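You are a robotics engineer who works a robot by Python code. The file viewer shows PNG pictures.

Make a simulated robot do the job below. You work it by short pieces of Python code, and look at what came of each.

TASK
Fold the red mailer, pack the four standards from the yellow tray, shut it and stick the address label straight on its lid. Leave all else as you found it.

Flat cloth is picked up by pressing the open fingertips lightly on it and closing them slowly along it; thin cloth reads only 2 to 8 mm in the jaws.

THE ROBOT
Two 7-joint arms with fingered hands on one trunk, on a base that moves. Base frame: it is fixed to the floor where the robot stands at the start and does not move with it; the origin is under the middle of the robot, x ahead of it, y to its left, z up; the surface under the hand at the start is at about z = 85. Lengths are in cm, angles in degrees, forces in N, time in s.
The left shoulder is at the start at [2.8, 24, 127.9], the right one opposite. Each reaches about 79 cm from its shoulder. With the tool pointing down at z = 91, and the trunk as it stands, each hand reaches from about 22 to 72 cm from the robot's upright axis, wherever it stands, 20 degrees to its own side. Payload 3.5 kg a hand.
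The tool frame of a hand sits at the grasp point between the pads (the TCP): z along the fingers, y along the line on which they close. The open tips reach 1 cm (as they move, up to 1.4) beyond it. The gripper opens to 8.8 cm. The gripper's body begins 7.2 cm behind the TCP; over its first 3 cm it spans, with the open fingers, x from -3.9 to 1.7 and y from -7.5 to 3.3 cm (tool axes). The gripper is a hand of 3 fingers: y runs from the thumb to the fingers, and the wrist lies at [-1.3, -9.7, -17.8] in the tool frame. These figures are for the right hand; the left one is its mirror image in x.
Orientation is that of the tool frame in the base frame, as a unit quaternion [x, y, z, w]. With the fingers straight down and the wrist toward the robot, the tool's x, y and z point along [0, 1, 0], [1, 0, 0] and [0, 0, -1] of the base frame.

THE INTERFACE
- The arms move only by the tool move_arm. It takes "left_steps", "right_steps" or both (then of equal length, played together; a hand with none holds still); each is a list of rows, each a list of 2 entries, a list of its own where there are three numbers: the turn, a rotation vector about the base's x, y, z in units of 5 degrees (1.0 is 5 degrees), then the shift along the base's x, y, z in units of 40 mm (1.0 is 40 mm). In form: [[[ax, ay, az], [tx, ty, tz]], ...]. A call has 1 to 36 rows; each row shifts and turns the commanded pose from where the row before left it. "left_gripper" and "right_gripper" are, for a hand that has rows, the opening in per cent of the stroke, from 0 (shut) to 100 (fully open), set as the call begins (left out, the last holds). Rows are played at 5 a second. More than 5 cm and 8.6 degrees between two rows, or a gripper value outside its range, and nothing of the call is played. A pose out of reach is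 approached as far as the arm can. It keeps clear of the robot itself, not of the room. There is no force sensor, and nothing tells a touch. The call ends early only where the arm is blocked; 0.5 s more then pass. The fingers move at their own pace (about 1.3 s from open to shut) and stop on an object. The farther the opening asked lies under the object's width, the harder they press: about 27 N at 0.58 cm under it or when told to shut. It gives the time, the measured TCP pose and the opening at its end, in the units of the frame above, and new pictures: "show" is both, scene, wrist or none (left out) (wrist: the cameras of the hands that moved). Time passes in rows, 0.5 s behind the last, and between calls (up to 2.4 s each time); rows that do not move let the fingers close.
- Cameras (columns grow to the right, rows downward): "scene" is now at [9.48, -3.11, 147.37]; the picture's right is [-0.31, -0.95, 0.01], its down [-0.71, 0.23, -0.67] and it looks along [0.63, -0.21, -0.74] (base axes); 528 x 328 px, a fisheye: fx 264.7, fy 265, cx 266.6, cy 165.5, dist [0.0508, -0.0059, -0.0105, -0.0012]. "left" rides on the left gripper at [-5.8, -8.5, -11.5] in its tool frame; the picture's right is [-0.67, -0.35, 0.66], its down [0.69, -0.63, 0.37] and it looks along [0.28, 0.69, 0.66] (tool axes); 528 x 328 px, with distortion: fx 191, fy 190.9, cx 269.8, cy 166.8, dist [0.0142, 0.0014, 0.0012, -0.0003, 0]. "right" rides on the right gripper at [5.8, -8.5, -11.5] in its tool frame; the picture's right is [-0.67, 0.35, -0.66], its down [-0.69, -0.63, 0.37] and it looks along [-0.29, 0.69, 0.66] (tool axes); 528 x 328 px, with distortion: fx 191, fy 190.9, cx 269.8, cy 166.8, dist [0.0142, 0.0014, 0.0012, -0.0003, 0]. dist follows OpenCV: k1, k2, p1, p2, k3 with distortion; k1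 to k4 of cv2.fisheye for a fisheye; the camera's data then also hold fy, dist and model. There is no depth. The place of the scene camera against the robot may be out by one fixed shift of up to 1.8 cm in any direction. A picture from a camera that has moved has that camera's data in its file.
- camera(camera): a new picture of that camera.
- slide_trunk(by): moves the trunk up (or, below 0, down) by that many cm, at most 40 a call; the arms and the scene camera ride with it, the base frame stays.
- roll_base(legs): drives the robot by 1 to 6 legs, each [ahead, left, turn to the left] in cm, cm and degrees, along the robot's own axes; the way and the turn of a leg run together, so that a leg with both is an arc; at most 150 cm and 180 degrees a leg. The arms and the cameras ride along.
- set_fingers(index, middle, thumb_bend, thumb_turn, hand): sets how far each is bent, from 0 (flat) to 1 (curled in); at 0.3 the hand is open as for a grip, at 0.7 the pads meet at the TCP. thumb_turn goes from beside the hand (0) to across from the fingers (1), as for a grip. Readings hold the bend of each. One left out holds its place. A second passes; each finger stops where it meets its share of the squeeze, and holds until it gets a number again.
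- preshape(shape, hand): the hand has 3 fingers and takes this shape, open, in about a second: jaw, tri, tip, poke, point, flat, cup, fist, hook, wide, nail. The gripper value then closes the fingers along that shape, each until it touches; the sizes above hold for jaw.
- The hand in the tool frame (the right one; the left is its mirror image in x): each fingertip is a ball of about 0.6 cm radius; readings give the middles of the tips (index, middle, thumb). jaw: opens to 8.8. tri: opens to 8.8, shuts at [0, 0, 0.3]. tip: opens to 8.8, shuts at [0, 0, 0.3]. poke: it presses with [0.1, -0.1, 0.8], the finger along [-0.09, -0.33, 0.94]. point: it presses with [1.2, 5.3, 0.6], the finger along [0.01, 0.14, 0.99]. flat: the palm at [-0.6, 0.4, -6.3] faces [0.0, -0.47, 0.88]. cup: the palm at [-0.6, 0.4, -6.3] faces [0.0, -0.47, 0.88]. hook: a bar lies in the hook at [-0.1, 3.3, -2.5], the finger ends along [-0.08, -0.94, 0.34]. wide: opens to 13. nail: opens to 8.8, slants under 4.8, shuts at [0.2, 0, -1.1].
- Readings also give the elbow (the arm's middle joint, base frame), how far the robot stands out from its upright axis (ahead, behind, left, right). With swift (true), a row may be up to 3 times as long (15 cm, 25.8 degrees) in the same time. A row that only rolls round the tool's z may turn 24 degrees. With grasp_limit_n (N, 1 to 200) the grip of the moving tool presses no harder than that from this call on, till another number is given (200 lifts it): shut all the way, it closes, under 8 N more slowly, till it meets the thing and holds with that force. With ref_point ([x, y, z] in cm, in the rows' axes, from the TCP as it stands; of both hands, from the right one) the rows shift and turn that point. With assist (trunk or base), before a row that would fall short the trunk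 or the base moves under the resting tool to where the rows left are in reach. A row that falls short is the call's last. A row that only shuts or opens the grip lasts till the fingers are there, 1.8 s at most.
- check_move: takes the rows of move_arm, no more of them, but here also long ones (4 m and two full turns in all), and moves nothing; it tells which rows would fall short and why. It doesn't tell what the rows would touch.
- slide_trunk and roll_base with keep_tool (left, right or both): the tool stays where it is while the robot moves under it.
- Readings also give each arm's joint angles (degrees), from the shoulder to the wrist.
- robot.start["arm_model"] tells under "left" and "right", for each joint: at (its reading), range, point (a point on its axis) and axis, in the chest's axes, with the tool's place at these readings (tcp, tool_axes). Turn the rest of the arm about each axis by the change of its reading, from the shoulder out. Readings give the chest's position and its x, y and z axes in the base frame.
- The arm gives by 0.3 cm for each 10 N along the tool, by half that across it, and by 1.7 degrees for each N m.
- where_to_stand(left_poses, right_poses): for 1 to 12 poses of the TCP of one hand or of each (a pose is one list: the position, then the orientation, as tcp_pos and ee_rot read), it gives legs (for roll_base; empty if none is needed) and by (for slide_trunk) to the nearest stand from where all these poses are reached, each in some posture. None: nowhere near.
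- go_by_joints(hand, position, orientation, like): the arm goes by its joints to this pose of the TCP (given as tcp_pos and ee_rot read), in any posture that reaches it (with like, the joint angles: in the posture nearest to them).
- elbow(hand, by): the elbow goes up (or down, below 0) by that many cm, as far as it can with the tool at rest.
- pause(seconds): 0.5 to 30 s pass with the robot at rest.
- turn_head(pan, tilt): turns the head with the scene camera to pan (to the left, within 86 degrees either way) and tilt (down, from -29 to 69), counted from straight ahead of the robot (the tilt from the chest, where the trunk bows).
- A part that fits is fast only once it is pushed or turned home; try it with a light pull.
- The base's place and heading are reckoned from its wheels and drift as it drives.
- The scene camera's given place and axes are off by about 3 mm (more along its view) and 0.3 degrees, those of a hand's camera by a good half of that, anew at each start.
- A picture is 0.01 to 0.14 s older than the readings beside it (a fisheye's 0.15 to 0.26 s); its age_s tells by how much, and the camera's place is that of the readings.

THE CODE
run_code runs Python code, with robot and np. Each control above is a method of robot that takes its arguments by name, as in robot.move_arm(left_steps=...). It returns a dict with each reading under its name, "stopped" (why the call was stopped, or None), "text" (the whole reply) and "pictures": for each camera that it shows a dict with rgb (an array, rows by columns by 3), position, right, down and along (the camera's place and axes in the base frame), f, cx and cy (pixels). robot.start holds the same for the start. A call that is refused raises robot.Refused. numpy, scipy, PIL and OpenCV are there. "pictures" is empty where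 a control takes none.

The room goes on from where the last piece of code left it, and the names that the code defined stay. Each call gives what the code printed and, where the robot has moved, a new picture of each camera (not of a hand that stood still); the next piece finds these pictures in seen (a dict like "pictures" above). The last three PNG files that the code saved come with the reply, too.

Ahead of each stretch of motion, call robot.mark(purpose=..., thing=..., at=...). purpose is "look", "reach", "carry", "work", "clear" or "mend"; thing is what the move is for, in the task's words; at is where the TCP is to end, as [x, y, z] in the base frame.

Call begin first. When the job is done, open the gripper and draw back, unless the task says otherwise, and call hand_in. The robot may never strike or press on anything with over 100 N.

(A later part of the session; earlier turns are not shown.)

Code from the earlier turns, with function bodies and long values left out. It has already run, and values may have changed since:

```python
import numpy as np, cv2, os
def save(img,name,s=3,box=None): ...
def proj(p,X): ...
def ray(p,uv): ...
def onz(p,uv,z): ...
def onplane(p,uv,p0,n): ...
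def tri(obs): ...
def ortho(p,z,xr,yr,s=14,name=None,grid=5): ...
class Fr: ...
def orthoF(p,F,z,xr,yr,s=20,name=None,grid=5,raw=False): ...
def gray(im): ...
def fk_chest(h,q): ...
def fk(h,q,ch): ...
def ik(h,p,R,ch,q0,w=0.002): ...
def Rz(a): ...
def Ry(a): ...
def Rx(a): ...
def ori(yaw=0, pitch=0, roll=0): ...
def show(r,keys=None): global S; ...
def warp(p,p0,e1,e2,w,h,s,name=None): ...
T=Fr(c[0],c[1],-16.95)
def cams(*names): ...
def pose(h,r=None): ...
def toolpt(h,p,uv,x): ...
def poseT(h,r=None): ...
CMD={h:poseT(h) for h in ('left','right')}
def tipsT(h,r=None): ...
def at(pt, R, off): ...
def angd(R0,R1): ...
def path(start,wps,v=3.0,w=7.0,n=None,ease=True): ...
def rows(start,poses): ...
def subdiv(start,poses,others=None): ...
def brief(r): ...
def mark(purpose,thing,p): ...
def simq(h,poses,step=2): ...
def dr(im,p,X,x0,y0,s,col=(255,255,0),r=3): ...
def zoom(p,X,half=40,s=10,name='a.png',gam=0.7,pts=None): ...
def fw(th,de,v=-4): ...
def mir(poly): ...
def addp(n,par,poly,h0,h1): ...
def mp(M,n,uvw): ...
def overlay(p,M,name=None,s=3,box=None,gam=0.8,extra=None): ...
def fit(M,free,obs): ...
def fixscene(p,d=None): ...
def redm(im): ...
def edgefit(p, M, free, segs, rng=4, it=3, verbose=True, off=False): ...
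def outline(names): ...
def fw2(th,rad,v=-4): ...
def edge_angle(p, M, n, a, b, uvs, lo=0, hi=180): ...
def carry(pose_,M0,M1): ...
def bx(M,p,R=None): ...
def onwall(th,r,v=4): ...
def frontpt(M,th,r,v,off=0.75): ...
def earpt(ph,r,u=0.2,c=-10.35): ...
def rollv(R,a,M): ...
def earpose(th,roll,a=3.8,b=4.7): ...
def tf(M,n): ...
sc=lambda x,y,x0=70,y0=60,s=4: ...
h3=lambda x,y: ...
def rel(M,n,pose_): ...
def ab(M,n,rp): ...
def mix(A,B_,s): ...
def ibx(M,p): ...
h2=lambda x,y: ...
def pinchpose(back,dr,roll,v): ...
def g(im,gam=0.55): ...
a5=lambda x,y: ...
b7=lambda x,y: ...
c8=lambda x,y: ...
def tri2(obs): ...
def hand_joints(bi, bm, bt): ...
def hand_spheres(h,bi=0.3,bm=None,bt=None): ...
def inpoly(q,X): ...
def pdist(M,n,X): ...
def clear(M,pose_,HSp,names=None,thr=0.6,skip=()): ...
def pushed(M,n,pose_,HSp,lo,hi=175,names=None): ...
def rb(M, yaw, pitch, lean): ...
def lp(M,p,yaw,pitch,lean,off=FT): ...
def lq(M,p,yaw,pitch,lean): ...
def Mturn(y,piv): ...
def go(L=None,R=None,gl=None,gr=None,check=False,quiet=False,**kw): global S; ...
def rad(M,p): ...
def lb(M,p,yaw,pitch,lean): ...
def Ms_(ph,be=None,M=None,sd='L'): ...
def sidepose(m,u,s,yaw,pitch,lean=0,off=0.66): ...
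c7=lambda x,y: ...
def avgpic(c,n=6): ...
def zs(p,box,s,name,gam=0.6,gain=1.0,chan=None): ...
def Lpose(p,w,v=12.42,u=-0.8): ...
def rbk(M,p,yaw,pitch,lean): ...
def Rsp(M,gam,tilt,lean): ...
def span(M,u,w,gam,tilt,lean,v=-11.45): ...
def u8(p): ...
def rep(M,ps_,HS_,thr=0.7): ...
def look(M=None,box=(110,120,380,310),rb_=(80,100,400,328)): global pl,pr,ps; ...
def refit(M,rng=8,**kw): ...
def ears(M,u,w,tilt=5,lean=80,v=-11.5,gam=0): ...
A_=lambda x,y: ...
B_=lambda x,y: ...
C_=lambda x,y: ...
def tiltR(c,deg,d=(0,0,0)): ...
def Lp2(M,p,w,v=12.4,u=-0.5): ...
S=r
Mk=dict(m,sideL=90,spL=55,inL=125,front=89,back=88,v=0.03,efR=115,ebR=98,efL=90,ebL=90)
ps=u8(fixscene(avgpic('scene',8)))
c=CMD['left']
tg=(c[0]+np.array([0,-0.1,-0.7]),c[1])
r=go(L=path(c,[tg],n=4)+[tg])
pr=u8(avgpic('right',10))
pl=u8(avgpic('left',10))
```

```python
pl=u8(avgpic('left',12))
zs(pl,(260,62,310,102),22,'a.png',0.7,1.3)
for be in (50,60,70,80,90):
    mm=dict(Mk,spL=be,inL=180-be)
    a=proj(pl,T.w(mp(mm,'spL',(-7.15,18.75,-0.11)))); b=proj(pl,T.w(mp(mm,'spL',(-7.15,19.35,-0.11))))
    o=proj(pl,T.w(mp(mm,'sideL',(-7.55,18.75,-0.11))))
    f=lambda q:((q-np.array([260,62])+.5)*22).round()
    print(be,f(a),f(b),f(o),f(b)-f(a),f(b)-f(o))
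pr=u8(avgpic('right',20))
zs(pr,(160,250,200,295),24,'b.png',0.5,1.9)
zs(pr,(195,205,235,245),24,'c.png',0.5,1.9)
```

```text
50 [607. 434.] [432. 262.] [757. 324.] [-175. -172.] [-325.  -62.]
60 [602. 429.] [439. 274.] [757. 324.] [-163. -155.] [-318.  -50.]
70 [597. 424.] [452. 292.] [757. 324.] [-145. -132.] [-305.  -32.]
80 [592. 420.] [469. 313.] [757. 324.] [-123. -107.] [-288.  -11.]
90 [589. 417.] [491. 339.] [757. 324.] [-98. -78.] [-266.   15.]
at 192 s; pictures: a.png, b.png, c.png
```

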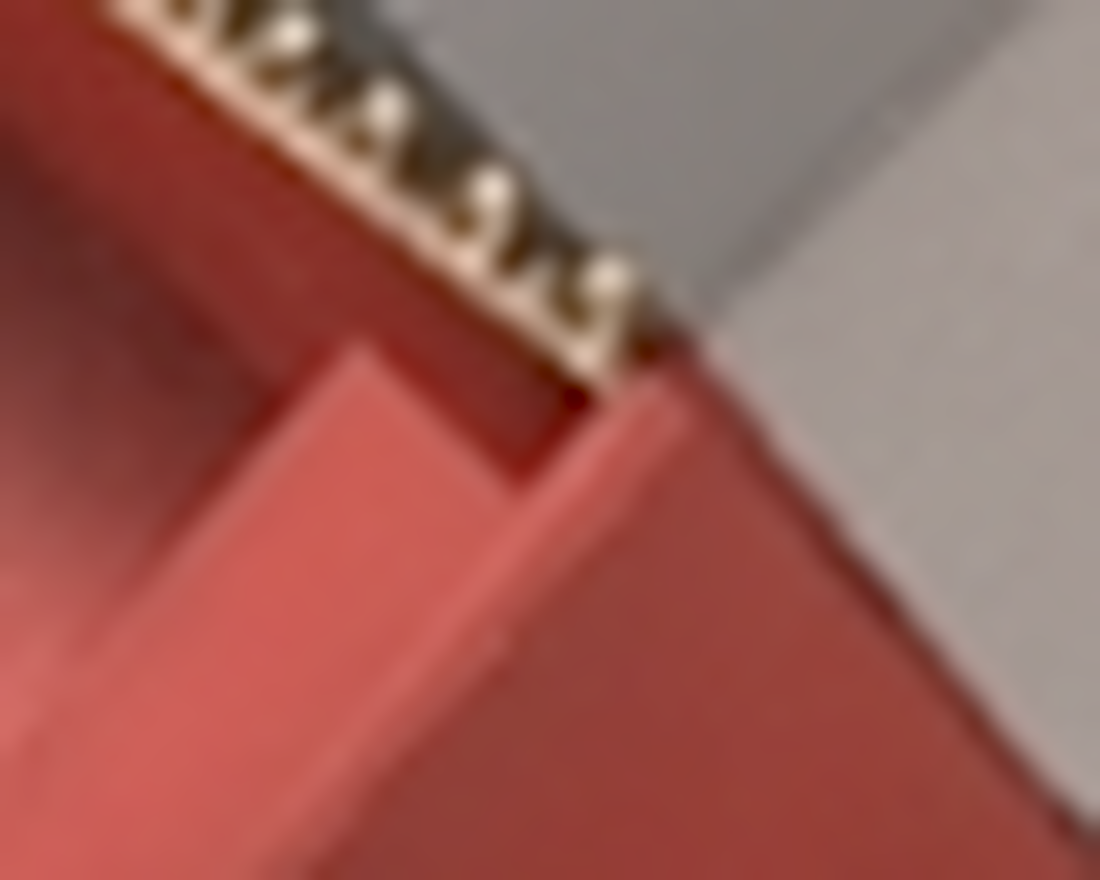

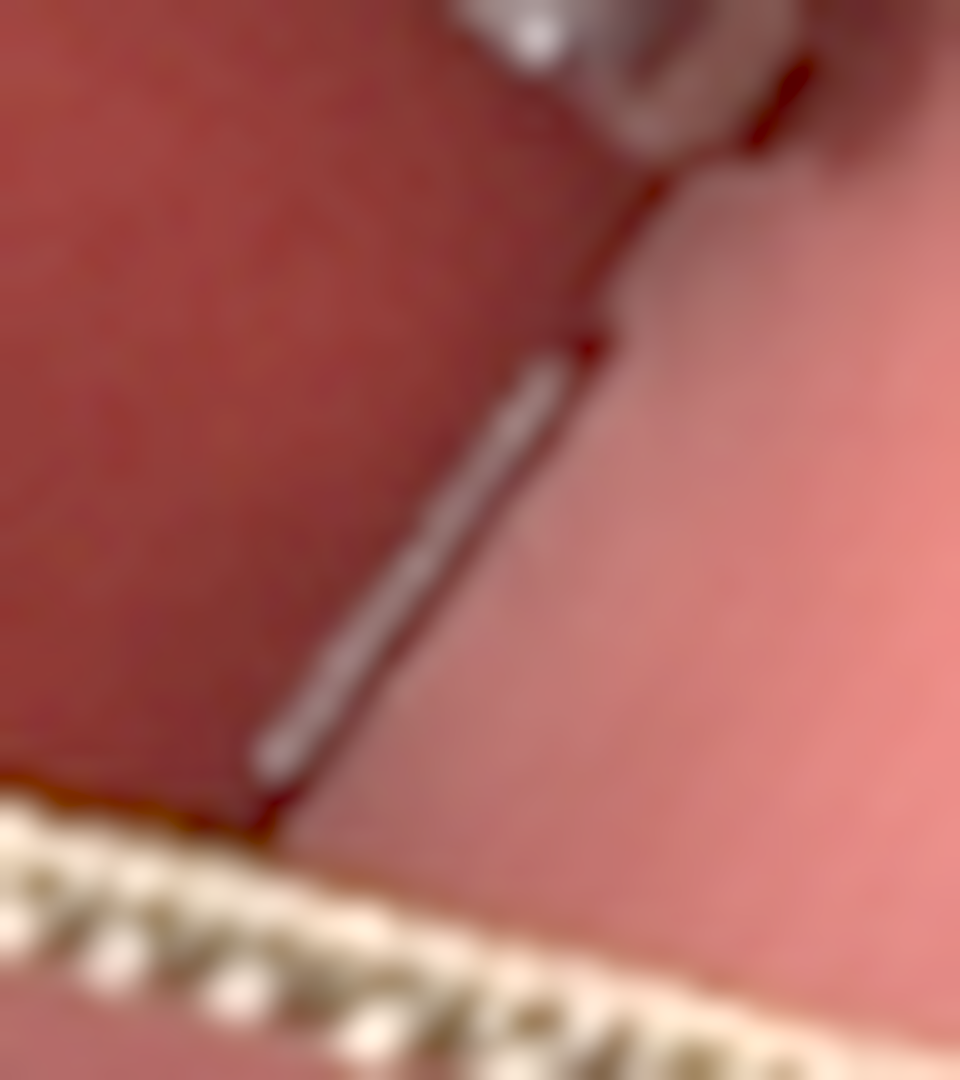

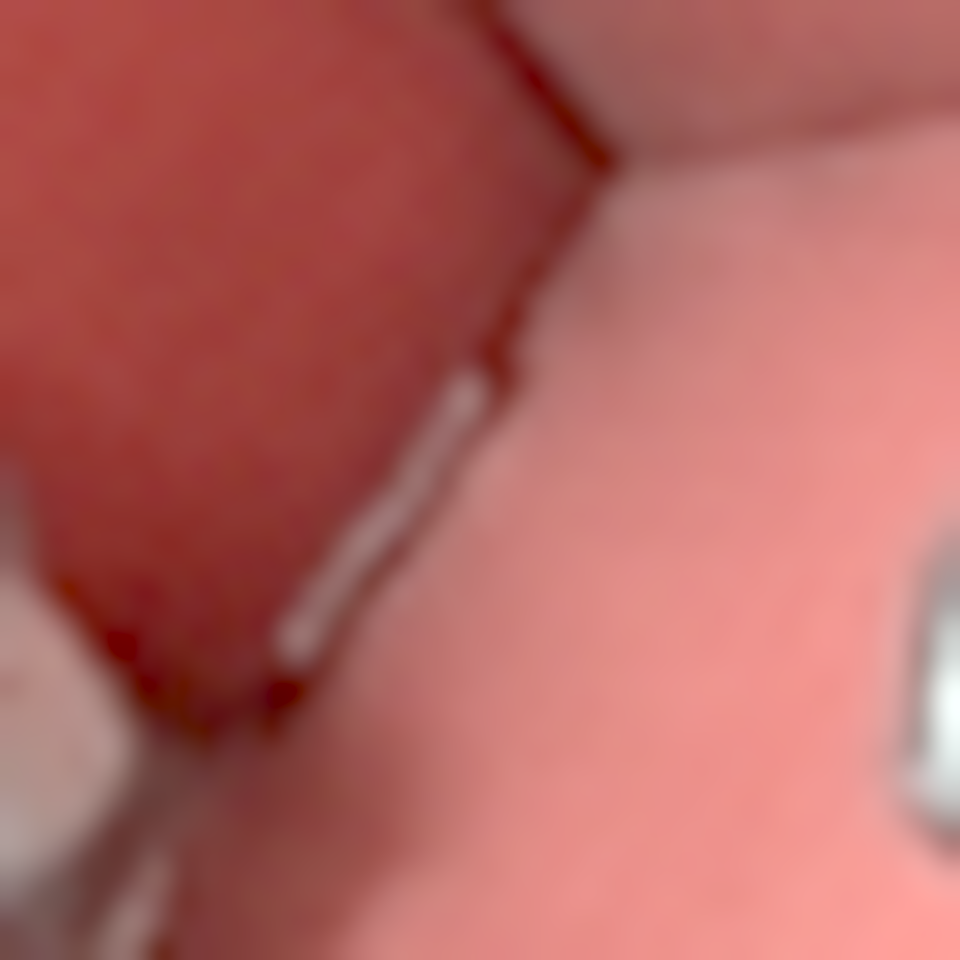

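```python
c=CMD['left']; piv=np.array([0,1.3,0.2])
tg=at(c[0]+c[1]@piv+Rz(Mk['yaw'])@np.array([0,-0.15,-0.5]),rb(Mk,-90,-2.5,0),piv)
print(tg[0]-c[0])
mark('work','red mailer: press the left tabs into their slots',tg[0])
r=go(L=path(c,[tg],n=4)+[tg]); print(r['left_fingertips'])
look(); pr=u8(avgpic('right',16)); pl=u8(avgpic('left',10))
zs(pr,(150,190,250,300),10,'a.png',0.5,1.6)
zs(pl,(260,62,310,102),22,'b.png',0.7,1.3)
zs(ps,(110,190,210,300),9,'c.png',0.6)
```

```text
[ 0.03 -0.16 -0.44]
t 193.5 stopped: None
left tcp [-12.88  12.21   1.11] err [ 0.01 -0.09  1.05] ang 1.4 gap 1.21 q [ 24.  45. -32. 128.  91. -90.   4.]
    tips [[-12.93, 10.06, 0.91], [-11.59, 9.82, 0.86], [-12.78, 11.82, 0.97]] bend [0.57, 0.53, 0.7, 1.0]
right tcp [-9.46 -8.07  7.27] err [-0.26  0.08  0.4 ] ang 0.4 gap 5.34 q [ -3.  24. -10. 119. 104. -54.  32.]
    tips [[-5.61, -6.99, 7.81], [-4.71, -7.1, 7.16], [-12.26, -8.21, 7.27]] bend [0.38, 0.31, 0.5, 0.99]
[[-0.41, 2.12, 0.16], [0.88, 2.58, 0.2], [0.03, 0.4, 0.13]]
at 194 s; pictures: scene, a.png, b.png, c.png
```

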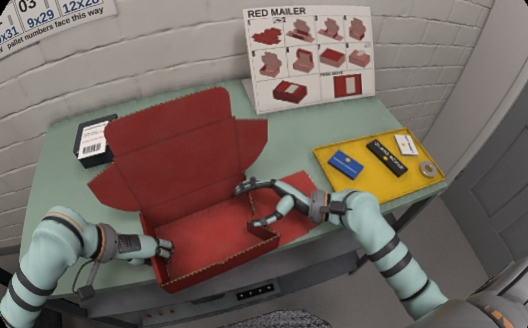

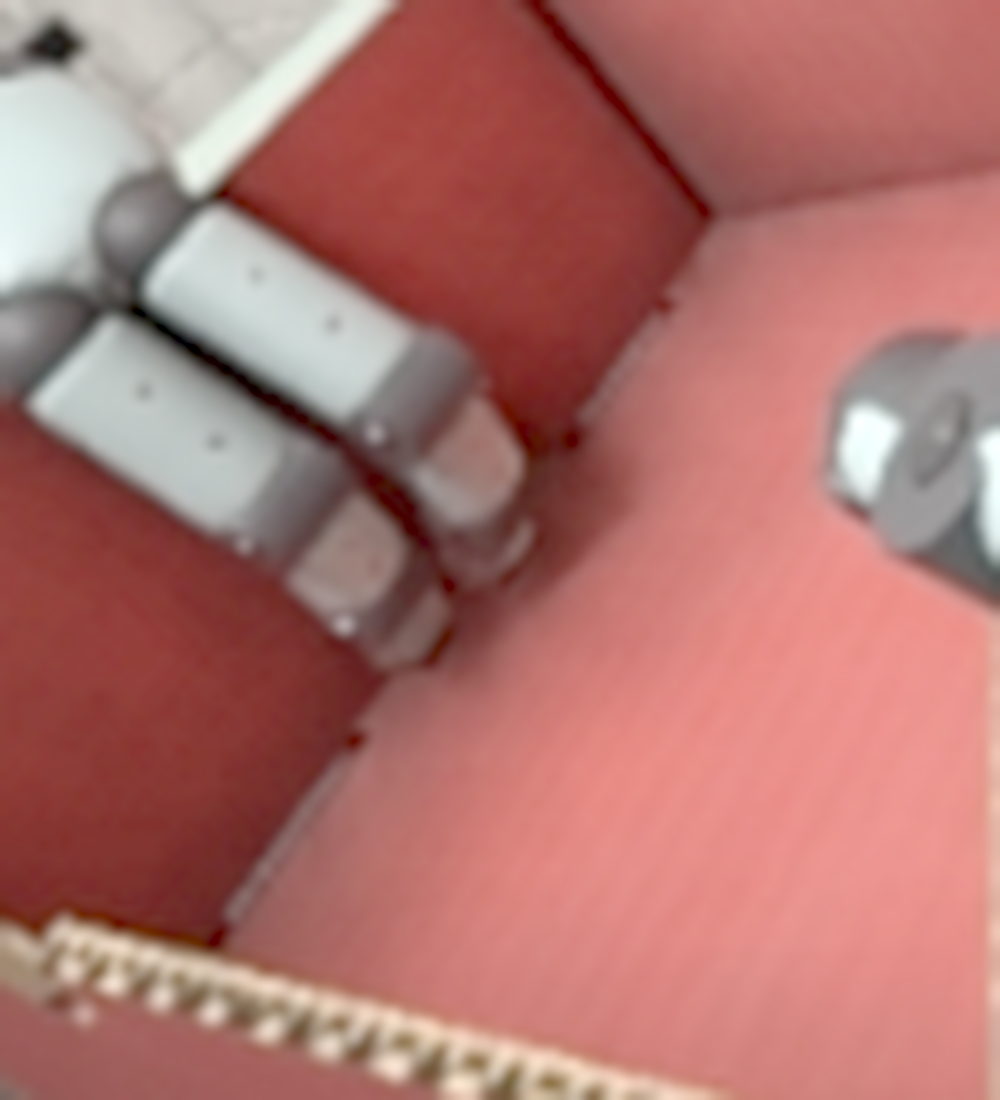

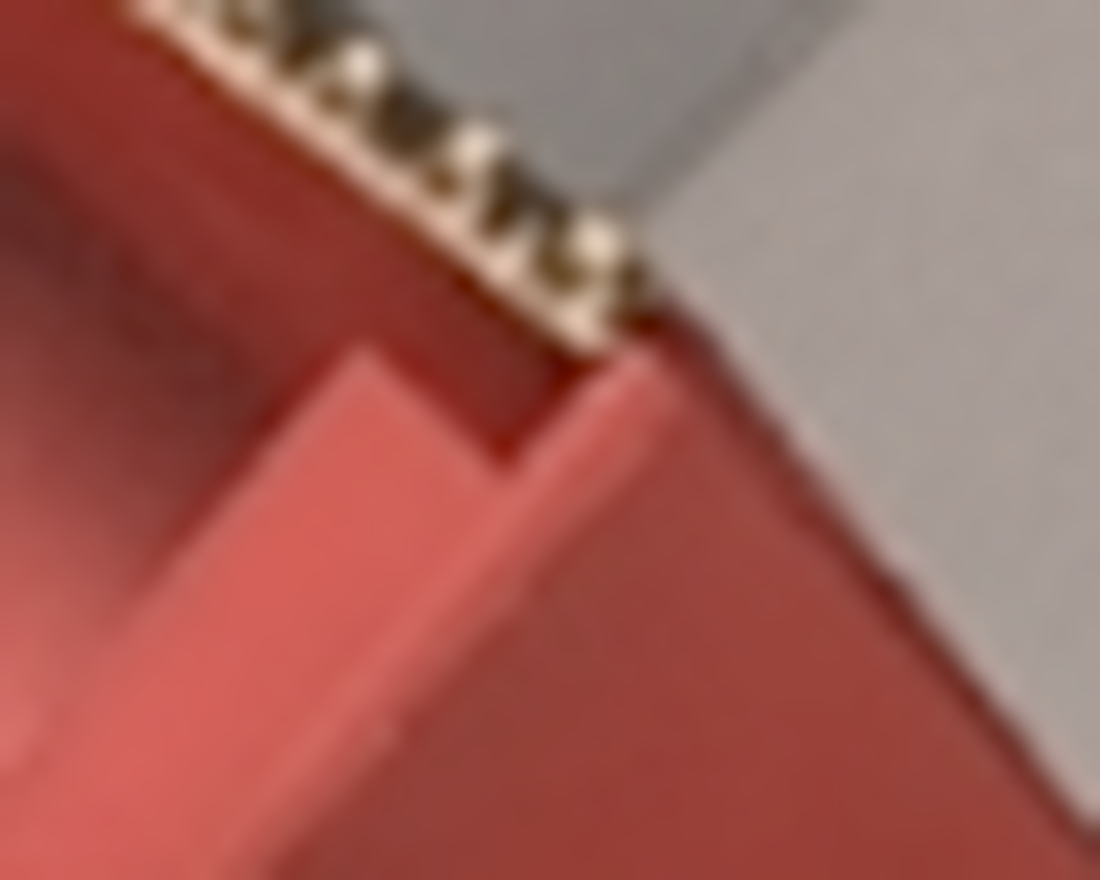

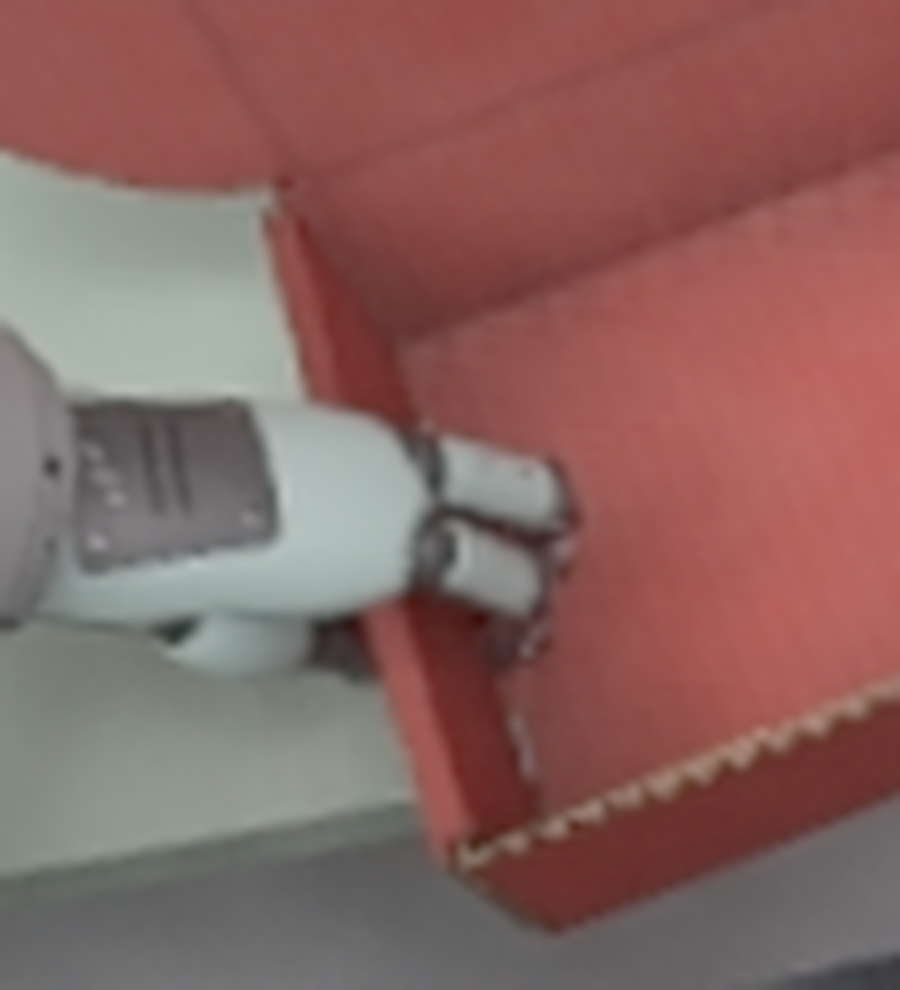

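```python
m,m2=refit(Mk); Mk=dict(Mk,u=m['u'],v=m['v'],yaw=m['yaw'],spL=72,inL=108)
c=CMD['left']; piv=np.array([0.88,2.58,0.2])
HLs=hand_spheres('left',0.56,0.53,0.75)
for ln in (0,-7,-11,8):
    tg=at(c[0]+c[1]@piv,rb(Mk,-90,-1.5,ln),piv); tt=(tg[0]+np.array([0,0,1.0]),tg[1])
    print(ln,clear(Mk,tt,HLs,thr=4,names=['flL','lid','back']))
print(T.l(S['left_elbow']))
tg=at(c[0]+c[1]@piv+np.array([0,0,0.05]),rb(Mk,-90,-1.5,-10),piv)
r=go(L=path(c,[tg],n=5),check=True)
zs(pl,(0,60,300,300),4,'a.png',0.6)
```

```text
{'u': -10.28, 'v': -0.04, 'yaw': 9.74, 'back': 87.47, 'lid': -3.74} n 145 rms 1.39 [0. 0. 0.]
{'back': 85.91, 'lid': -1.22, 'v': -0.06} n 62 rms 0.90 [0. 0. 0.]
0 ['flL/wrist 3.38', 'table/middleD 0.06']
-7 ['flL/wrist 1.50', 'table/middleD 0.06']
-11 ['flL/wrist 0.54', 'table/middleD 0.06']
8 ['table/indexD -0.09']
[-29.65  43.55  11.62]
left 5 rows; max step 0.0 cm 2.7 deg
every row is in reach
left fingertips at the last pose, as now bent (base frame): [[43.5, -18.6, 85.2], [44.8, -19.3, 85.0], [44.2, -17.0, 85.3]]
at 194 s; pictures: scene, a.png
```

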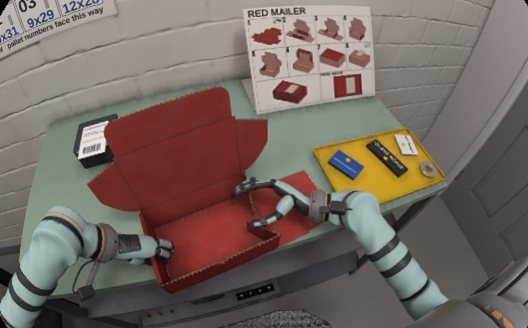

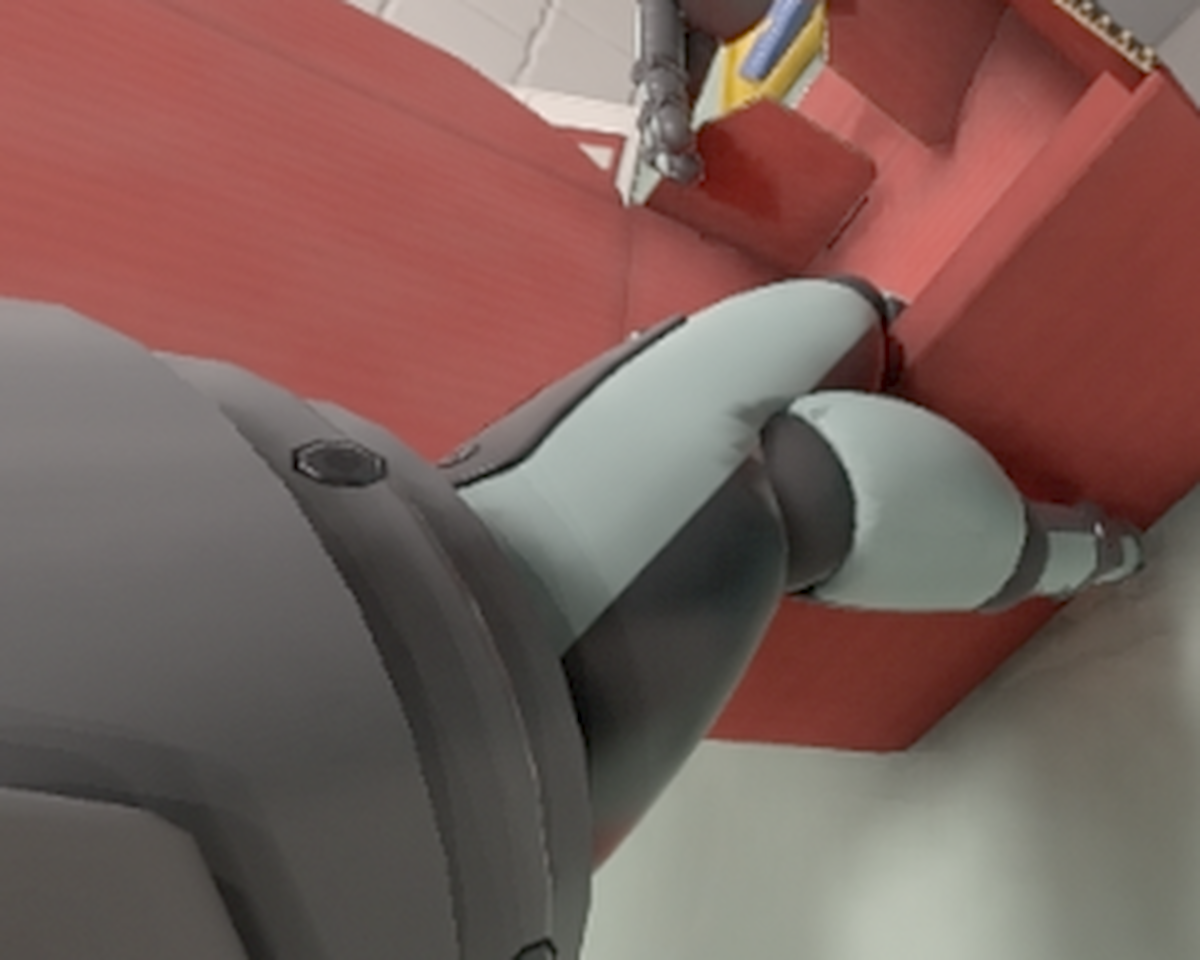

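```python
piv=np.array([-0.41,2.12,0.16])
tg=at(c[0]+c[1]@piv+np.array([0,0,0.0]),rb(Mk,-90,-1.5,12),piv)
mark('work','red mailer: press the left tabs into their slots',tg[0])
r=go(L=path(c,[tg],n=5)+[tg]); print(r['left_fingertips'])
m,m2=refit(Mk); pr=u8(avgpic('right',16)); pl=u8(avgpic('left',10))
zs(pr,(150,190,250,300),10,'a.png',0.5,1.6)
q=proj(pl,T.w(mp(dict(Mk,u=m['u'],v=m['v'],yaw=m['yaw']),'spL',(-7.15,18.75,-0.11)))).round().astype(int)
zs(pl,(q[0]-25,q[1]-20,q[0]+25,q[1]+20),22,'b.png',0.7,1.3)
for be in (60,70,80,90):
    mm=dict(Mk,spL=be,inL=180-be)
    a=proj(pl,T.w(mp(mm,'spL',(-7.15,18.75,-0.11)))); b=proj(pl,T.w(mp(mm,'spL',(-7.15,19.35,-0.11)))); print(be,((b-a)*22).round())
zs(ps,(110,190,210,300),9,'c.png',0.6)
```

```text
t 194.8 stopped: None
left tcp [-12.77  12.23   1.32] err [ 0.18 -0.06  1.22] ang 1.7 gap 1.17 q [ 18.  43. -30. 135.  78. -89.   2.]
    tips [[-12.76, 10.08, 1.07], [-11.39, 9.83, 1.16], [-12.66, 11.96, 1.12]] bend [0.58, 0.52, 0.7, 1.0]
right tcp [-9.4  -8.17  7.23] err [-0.2  -0.01  0.36] ang 0.4 gap 5.38 q [ -3.  24. -10. 119. 104. -54.  32.]
    tips [[-5.55, -7.09, 7.77], [-4.65, -7.2, 7.12], [-12.29, -8.41, 7.22]] bend [0.38, 0.31, 0.5, 0.99]
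[[-0.41, 2.12, 0.16], [0.89, 2.61, 0.3], [0.02, 0.29, 0.2]]
{'u': -10.25, 'v': -0.02, 'yaw': 9.69, 'back': 87.69, 'lid': -4.13} n 145 rms 1.43 [0. 0. 0.]
{'back': 87.84, 'lid': -3.73, 'v': -0.05} n 62 rms 0.66 [0. 0. 0.]
60 [-175. -144.]
70 [-146. -129.]
80 [-113. -111.]
90 [-77. -89.]
at 195 s; pictures: scene, left, a.png, b.png, c.png
```

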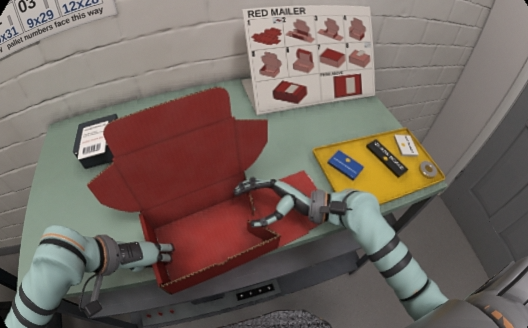

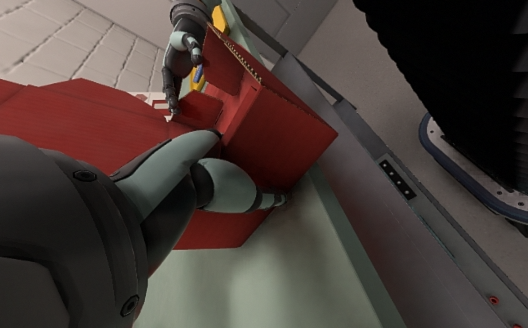

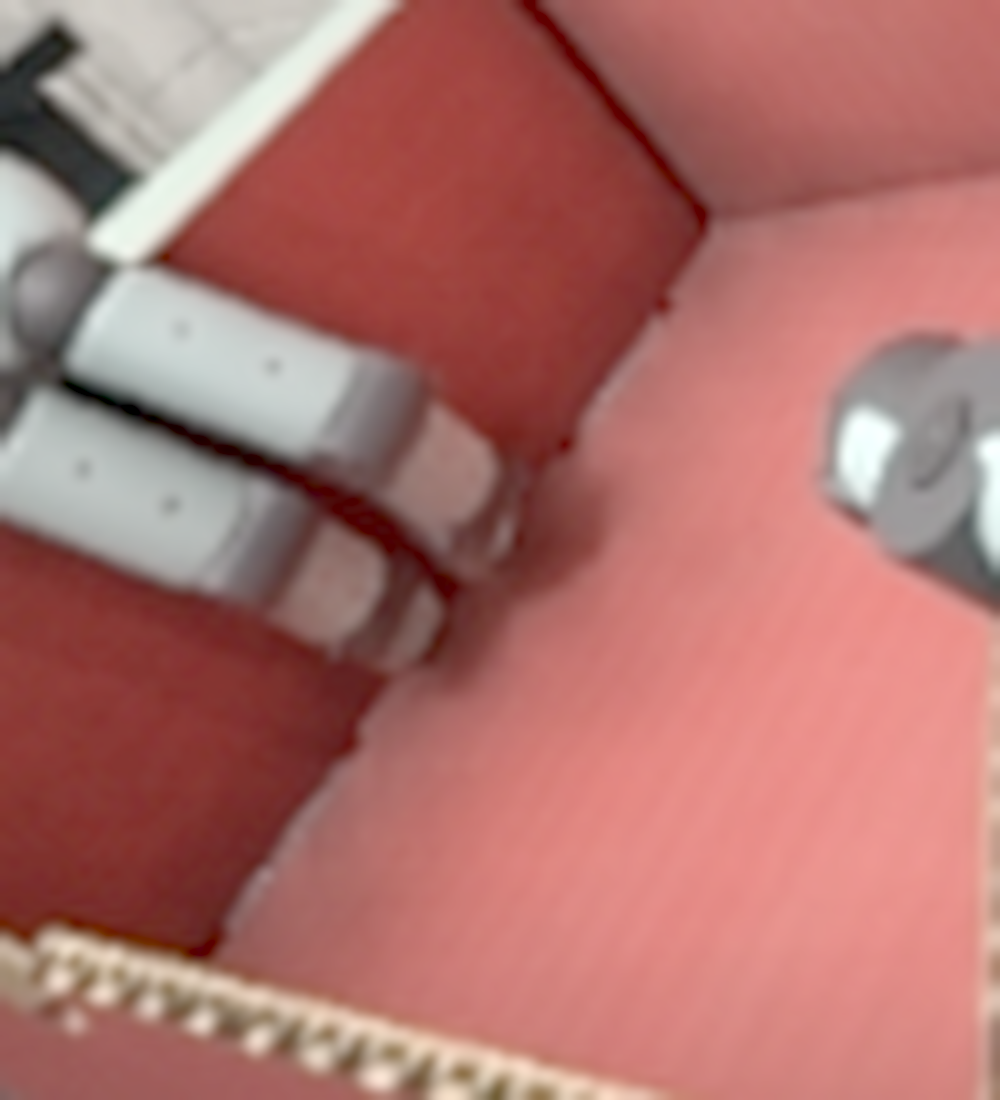

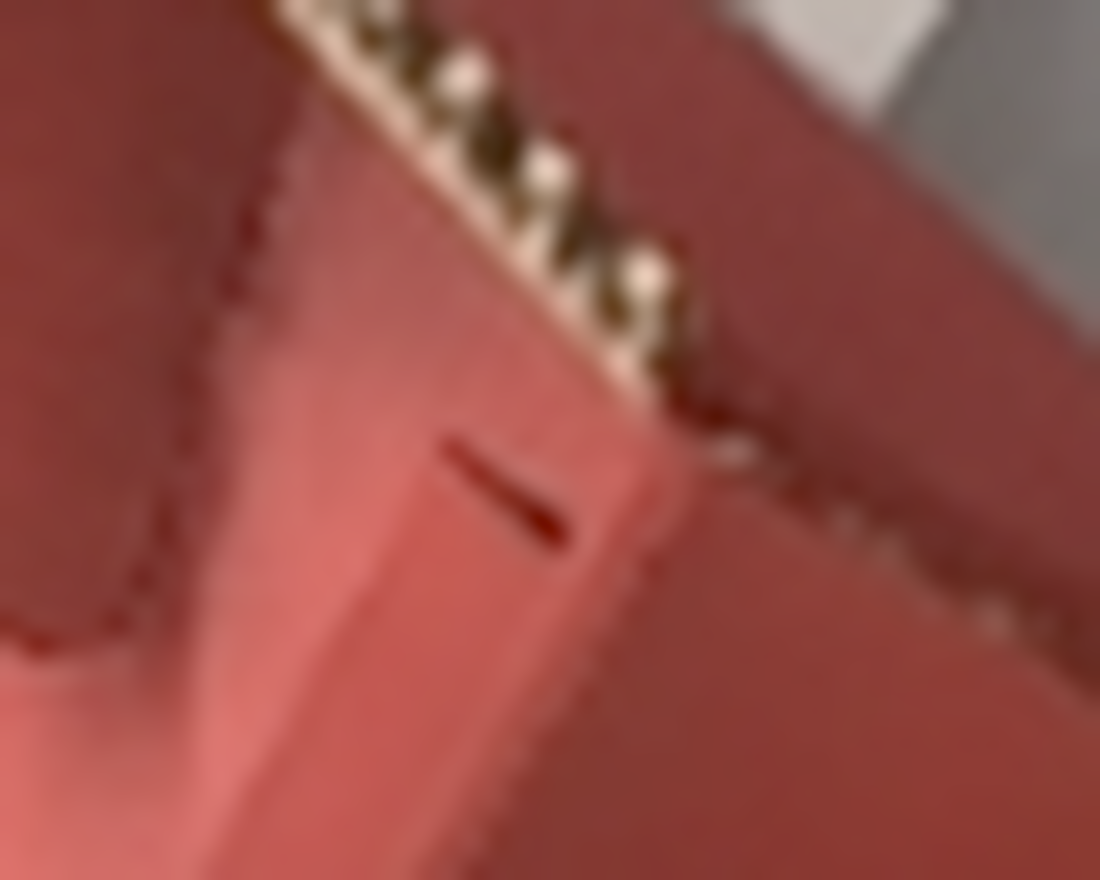

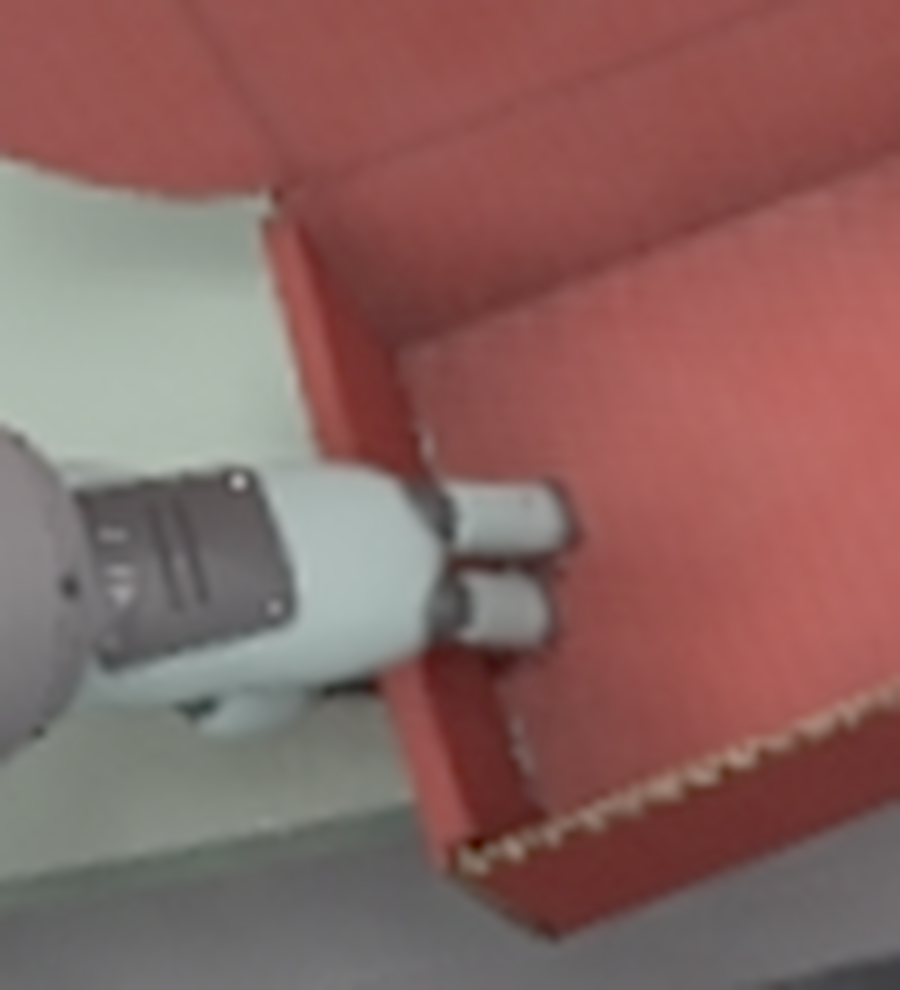

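```python
Mk=dict(Mk,u=-10.25,v=-0.03,yaw=9.7,spL=80,inL=100)
c=CMD['left']
tg=(bx(Mk,(0,11.35,3.4)),rb(Mk,-90,0,4))
PL=path(c,[(c[0]+np.array([0,-0.1,1.5]),c[1]),tg],n=6)
mark('clear','red mailer: check that the left tabs hold',tg[0])
r=go(L=PL+[tg]*2,gl=38); print(r['left_fingertips'],[ibx(Mk,t).round(2) for t in tipsT('left')])
m,m2=refit(Mk); pr=u8(avgpic('right',16)); pl=u8(avgpic('left',10))
zs(pr,(150,190,250,300),10,'a.png',0.5,1.6)
q=proj(pl,T.w(mp(dict(Mk,u=m['u'],v=m['v'],yaw=m['yaw']),'spL',(-7.15,18.75,-0.11)))).round().astype(int)
zs(pl,(q[0]-25,q[1]-20,q[0]+25,q[1]+20),22,'b.png',0.7,1.3)
for be in (50,60,70,80,90):
    mm=dict(Mk,spL=be,inL=180-be)
    a=proj(pl,T.w(mp(mm,'spL',(-7.15,18.75,-0.11)))); b=proj(pl,T.w(mp(mm,'spL',(-7.15,19.35,-0.11)))); print(be,((b-a)*22).round())
zs(ps,(110,190,210,300),9,'c.png',0.6)
```

```text
t 197.6 stopped: None
left tcp [-12.31  11.14   3.64] err [-0.15 -0.02  0.24] ang 0.2 gap 3.41 q [ 26.  45. -31. 132.  89. -91.   8.]
    tips [[-12.37, 8.87, 3.3], [-11.05, 8.96, 3.41], [-12.75, 13.37, 3.44]] bend [0.55, 0.55, 0.55, 1.0]
right tcp [-9.29 -8.18  7.27] err [-0.09 -0.02  0.4 ] ang 0.4 gap 5.41 q [ -3.  24. -10. 119. 104. -54.  32.]
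    tips [[-5.44, -7.1, 7.81], [-4.52, -7.15, 7.16], [-12.18, -8.42, 7.26]] bend [0.38, 0.31, 0.5, 0.99]
[[-0.47, 2.23, 0.31], [0.85, 2.36, 0.29], [-0.06, -2.27, 0.2]] [array([-0.59,  9.13,  3.3 ]), array([0.72, 9.  , 3.41]), array([-0.2 , 13.63,  3.44])]
{'u': -10.3, 'v': -0.03, 'yaw': 9.84, 'back': 87.53, 'lid': -3.85} n 146 rms 1.45 [0. 0. 0.]
{'back': 87.36, 'lid': -2.83, 'v': 0.03} n 62 rms 0.88 [0. 0. 0.]
50 [-183. -160.]
60 [-176. -151.]
70 [-163. -138.]
80 [-146. -120.]
90 [-124. -100.]
at 198 s; pictures: scene, left, a.png, b.png, c.png
```

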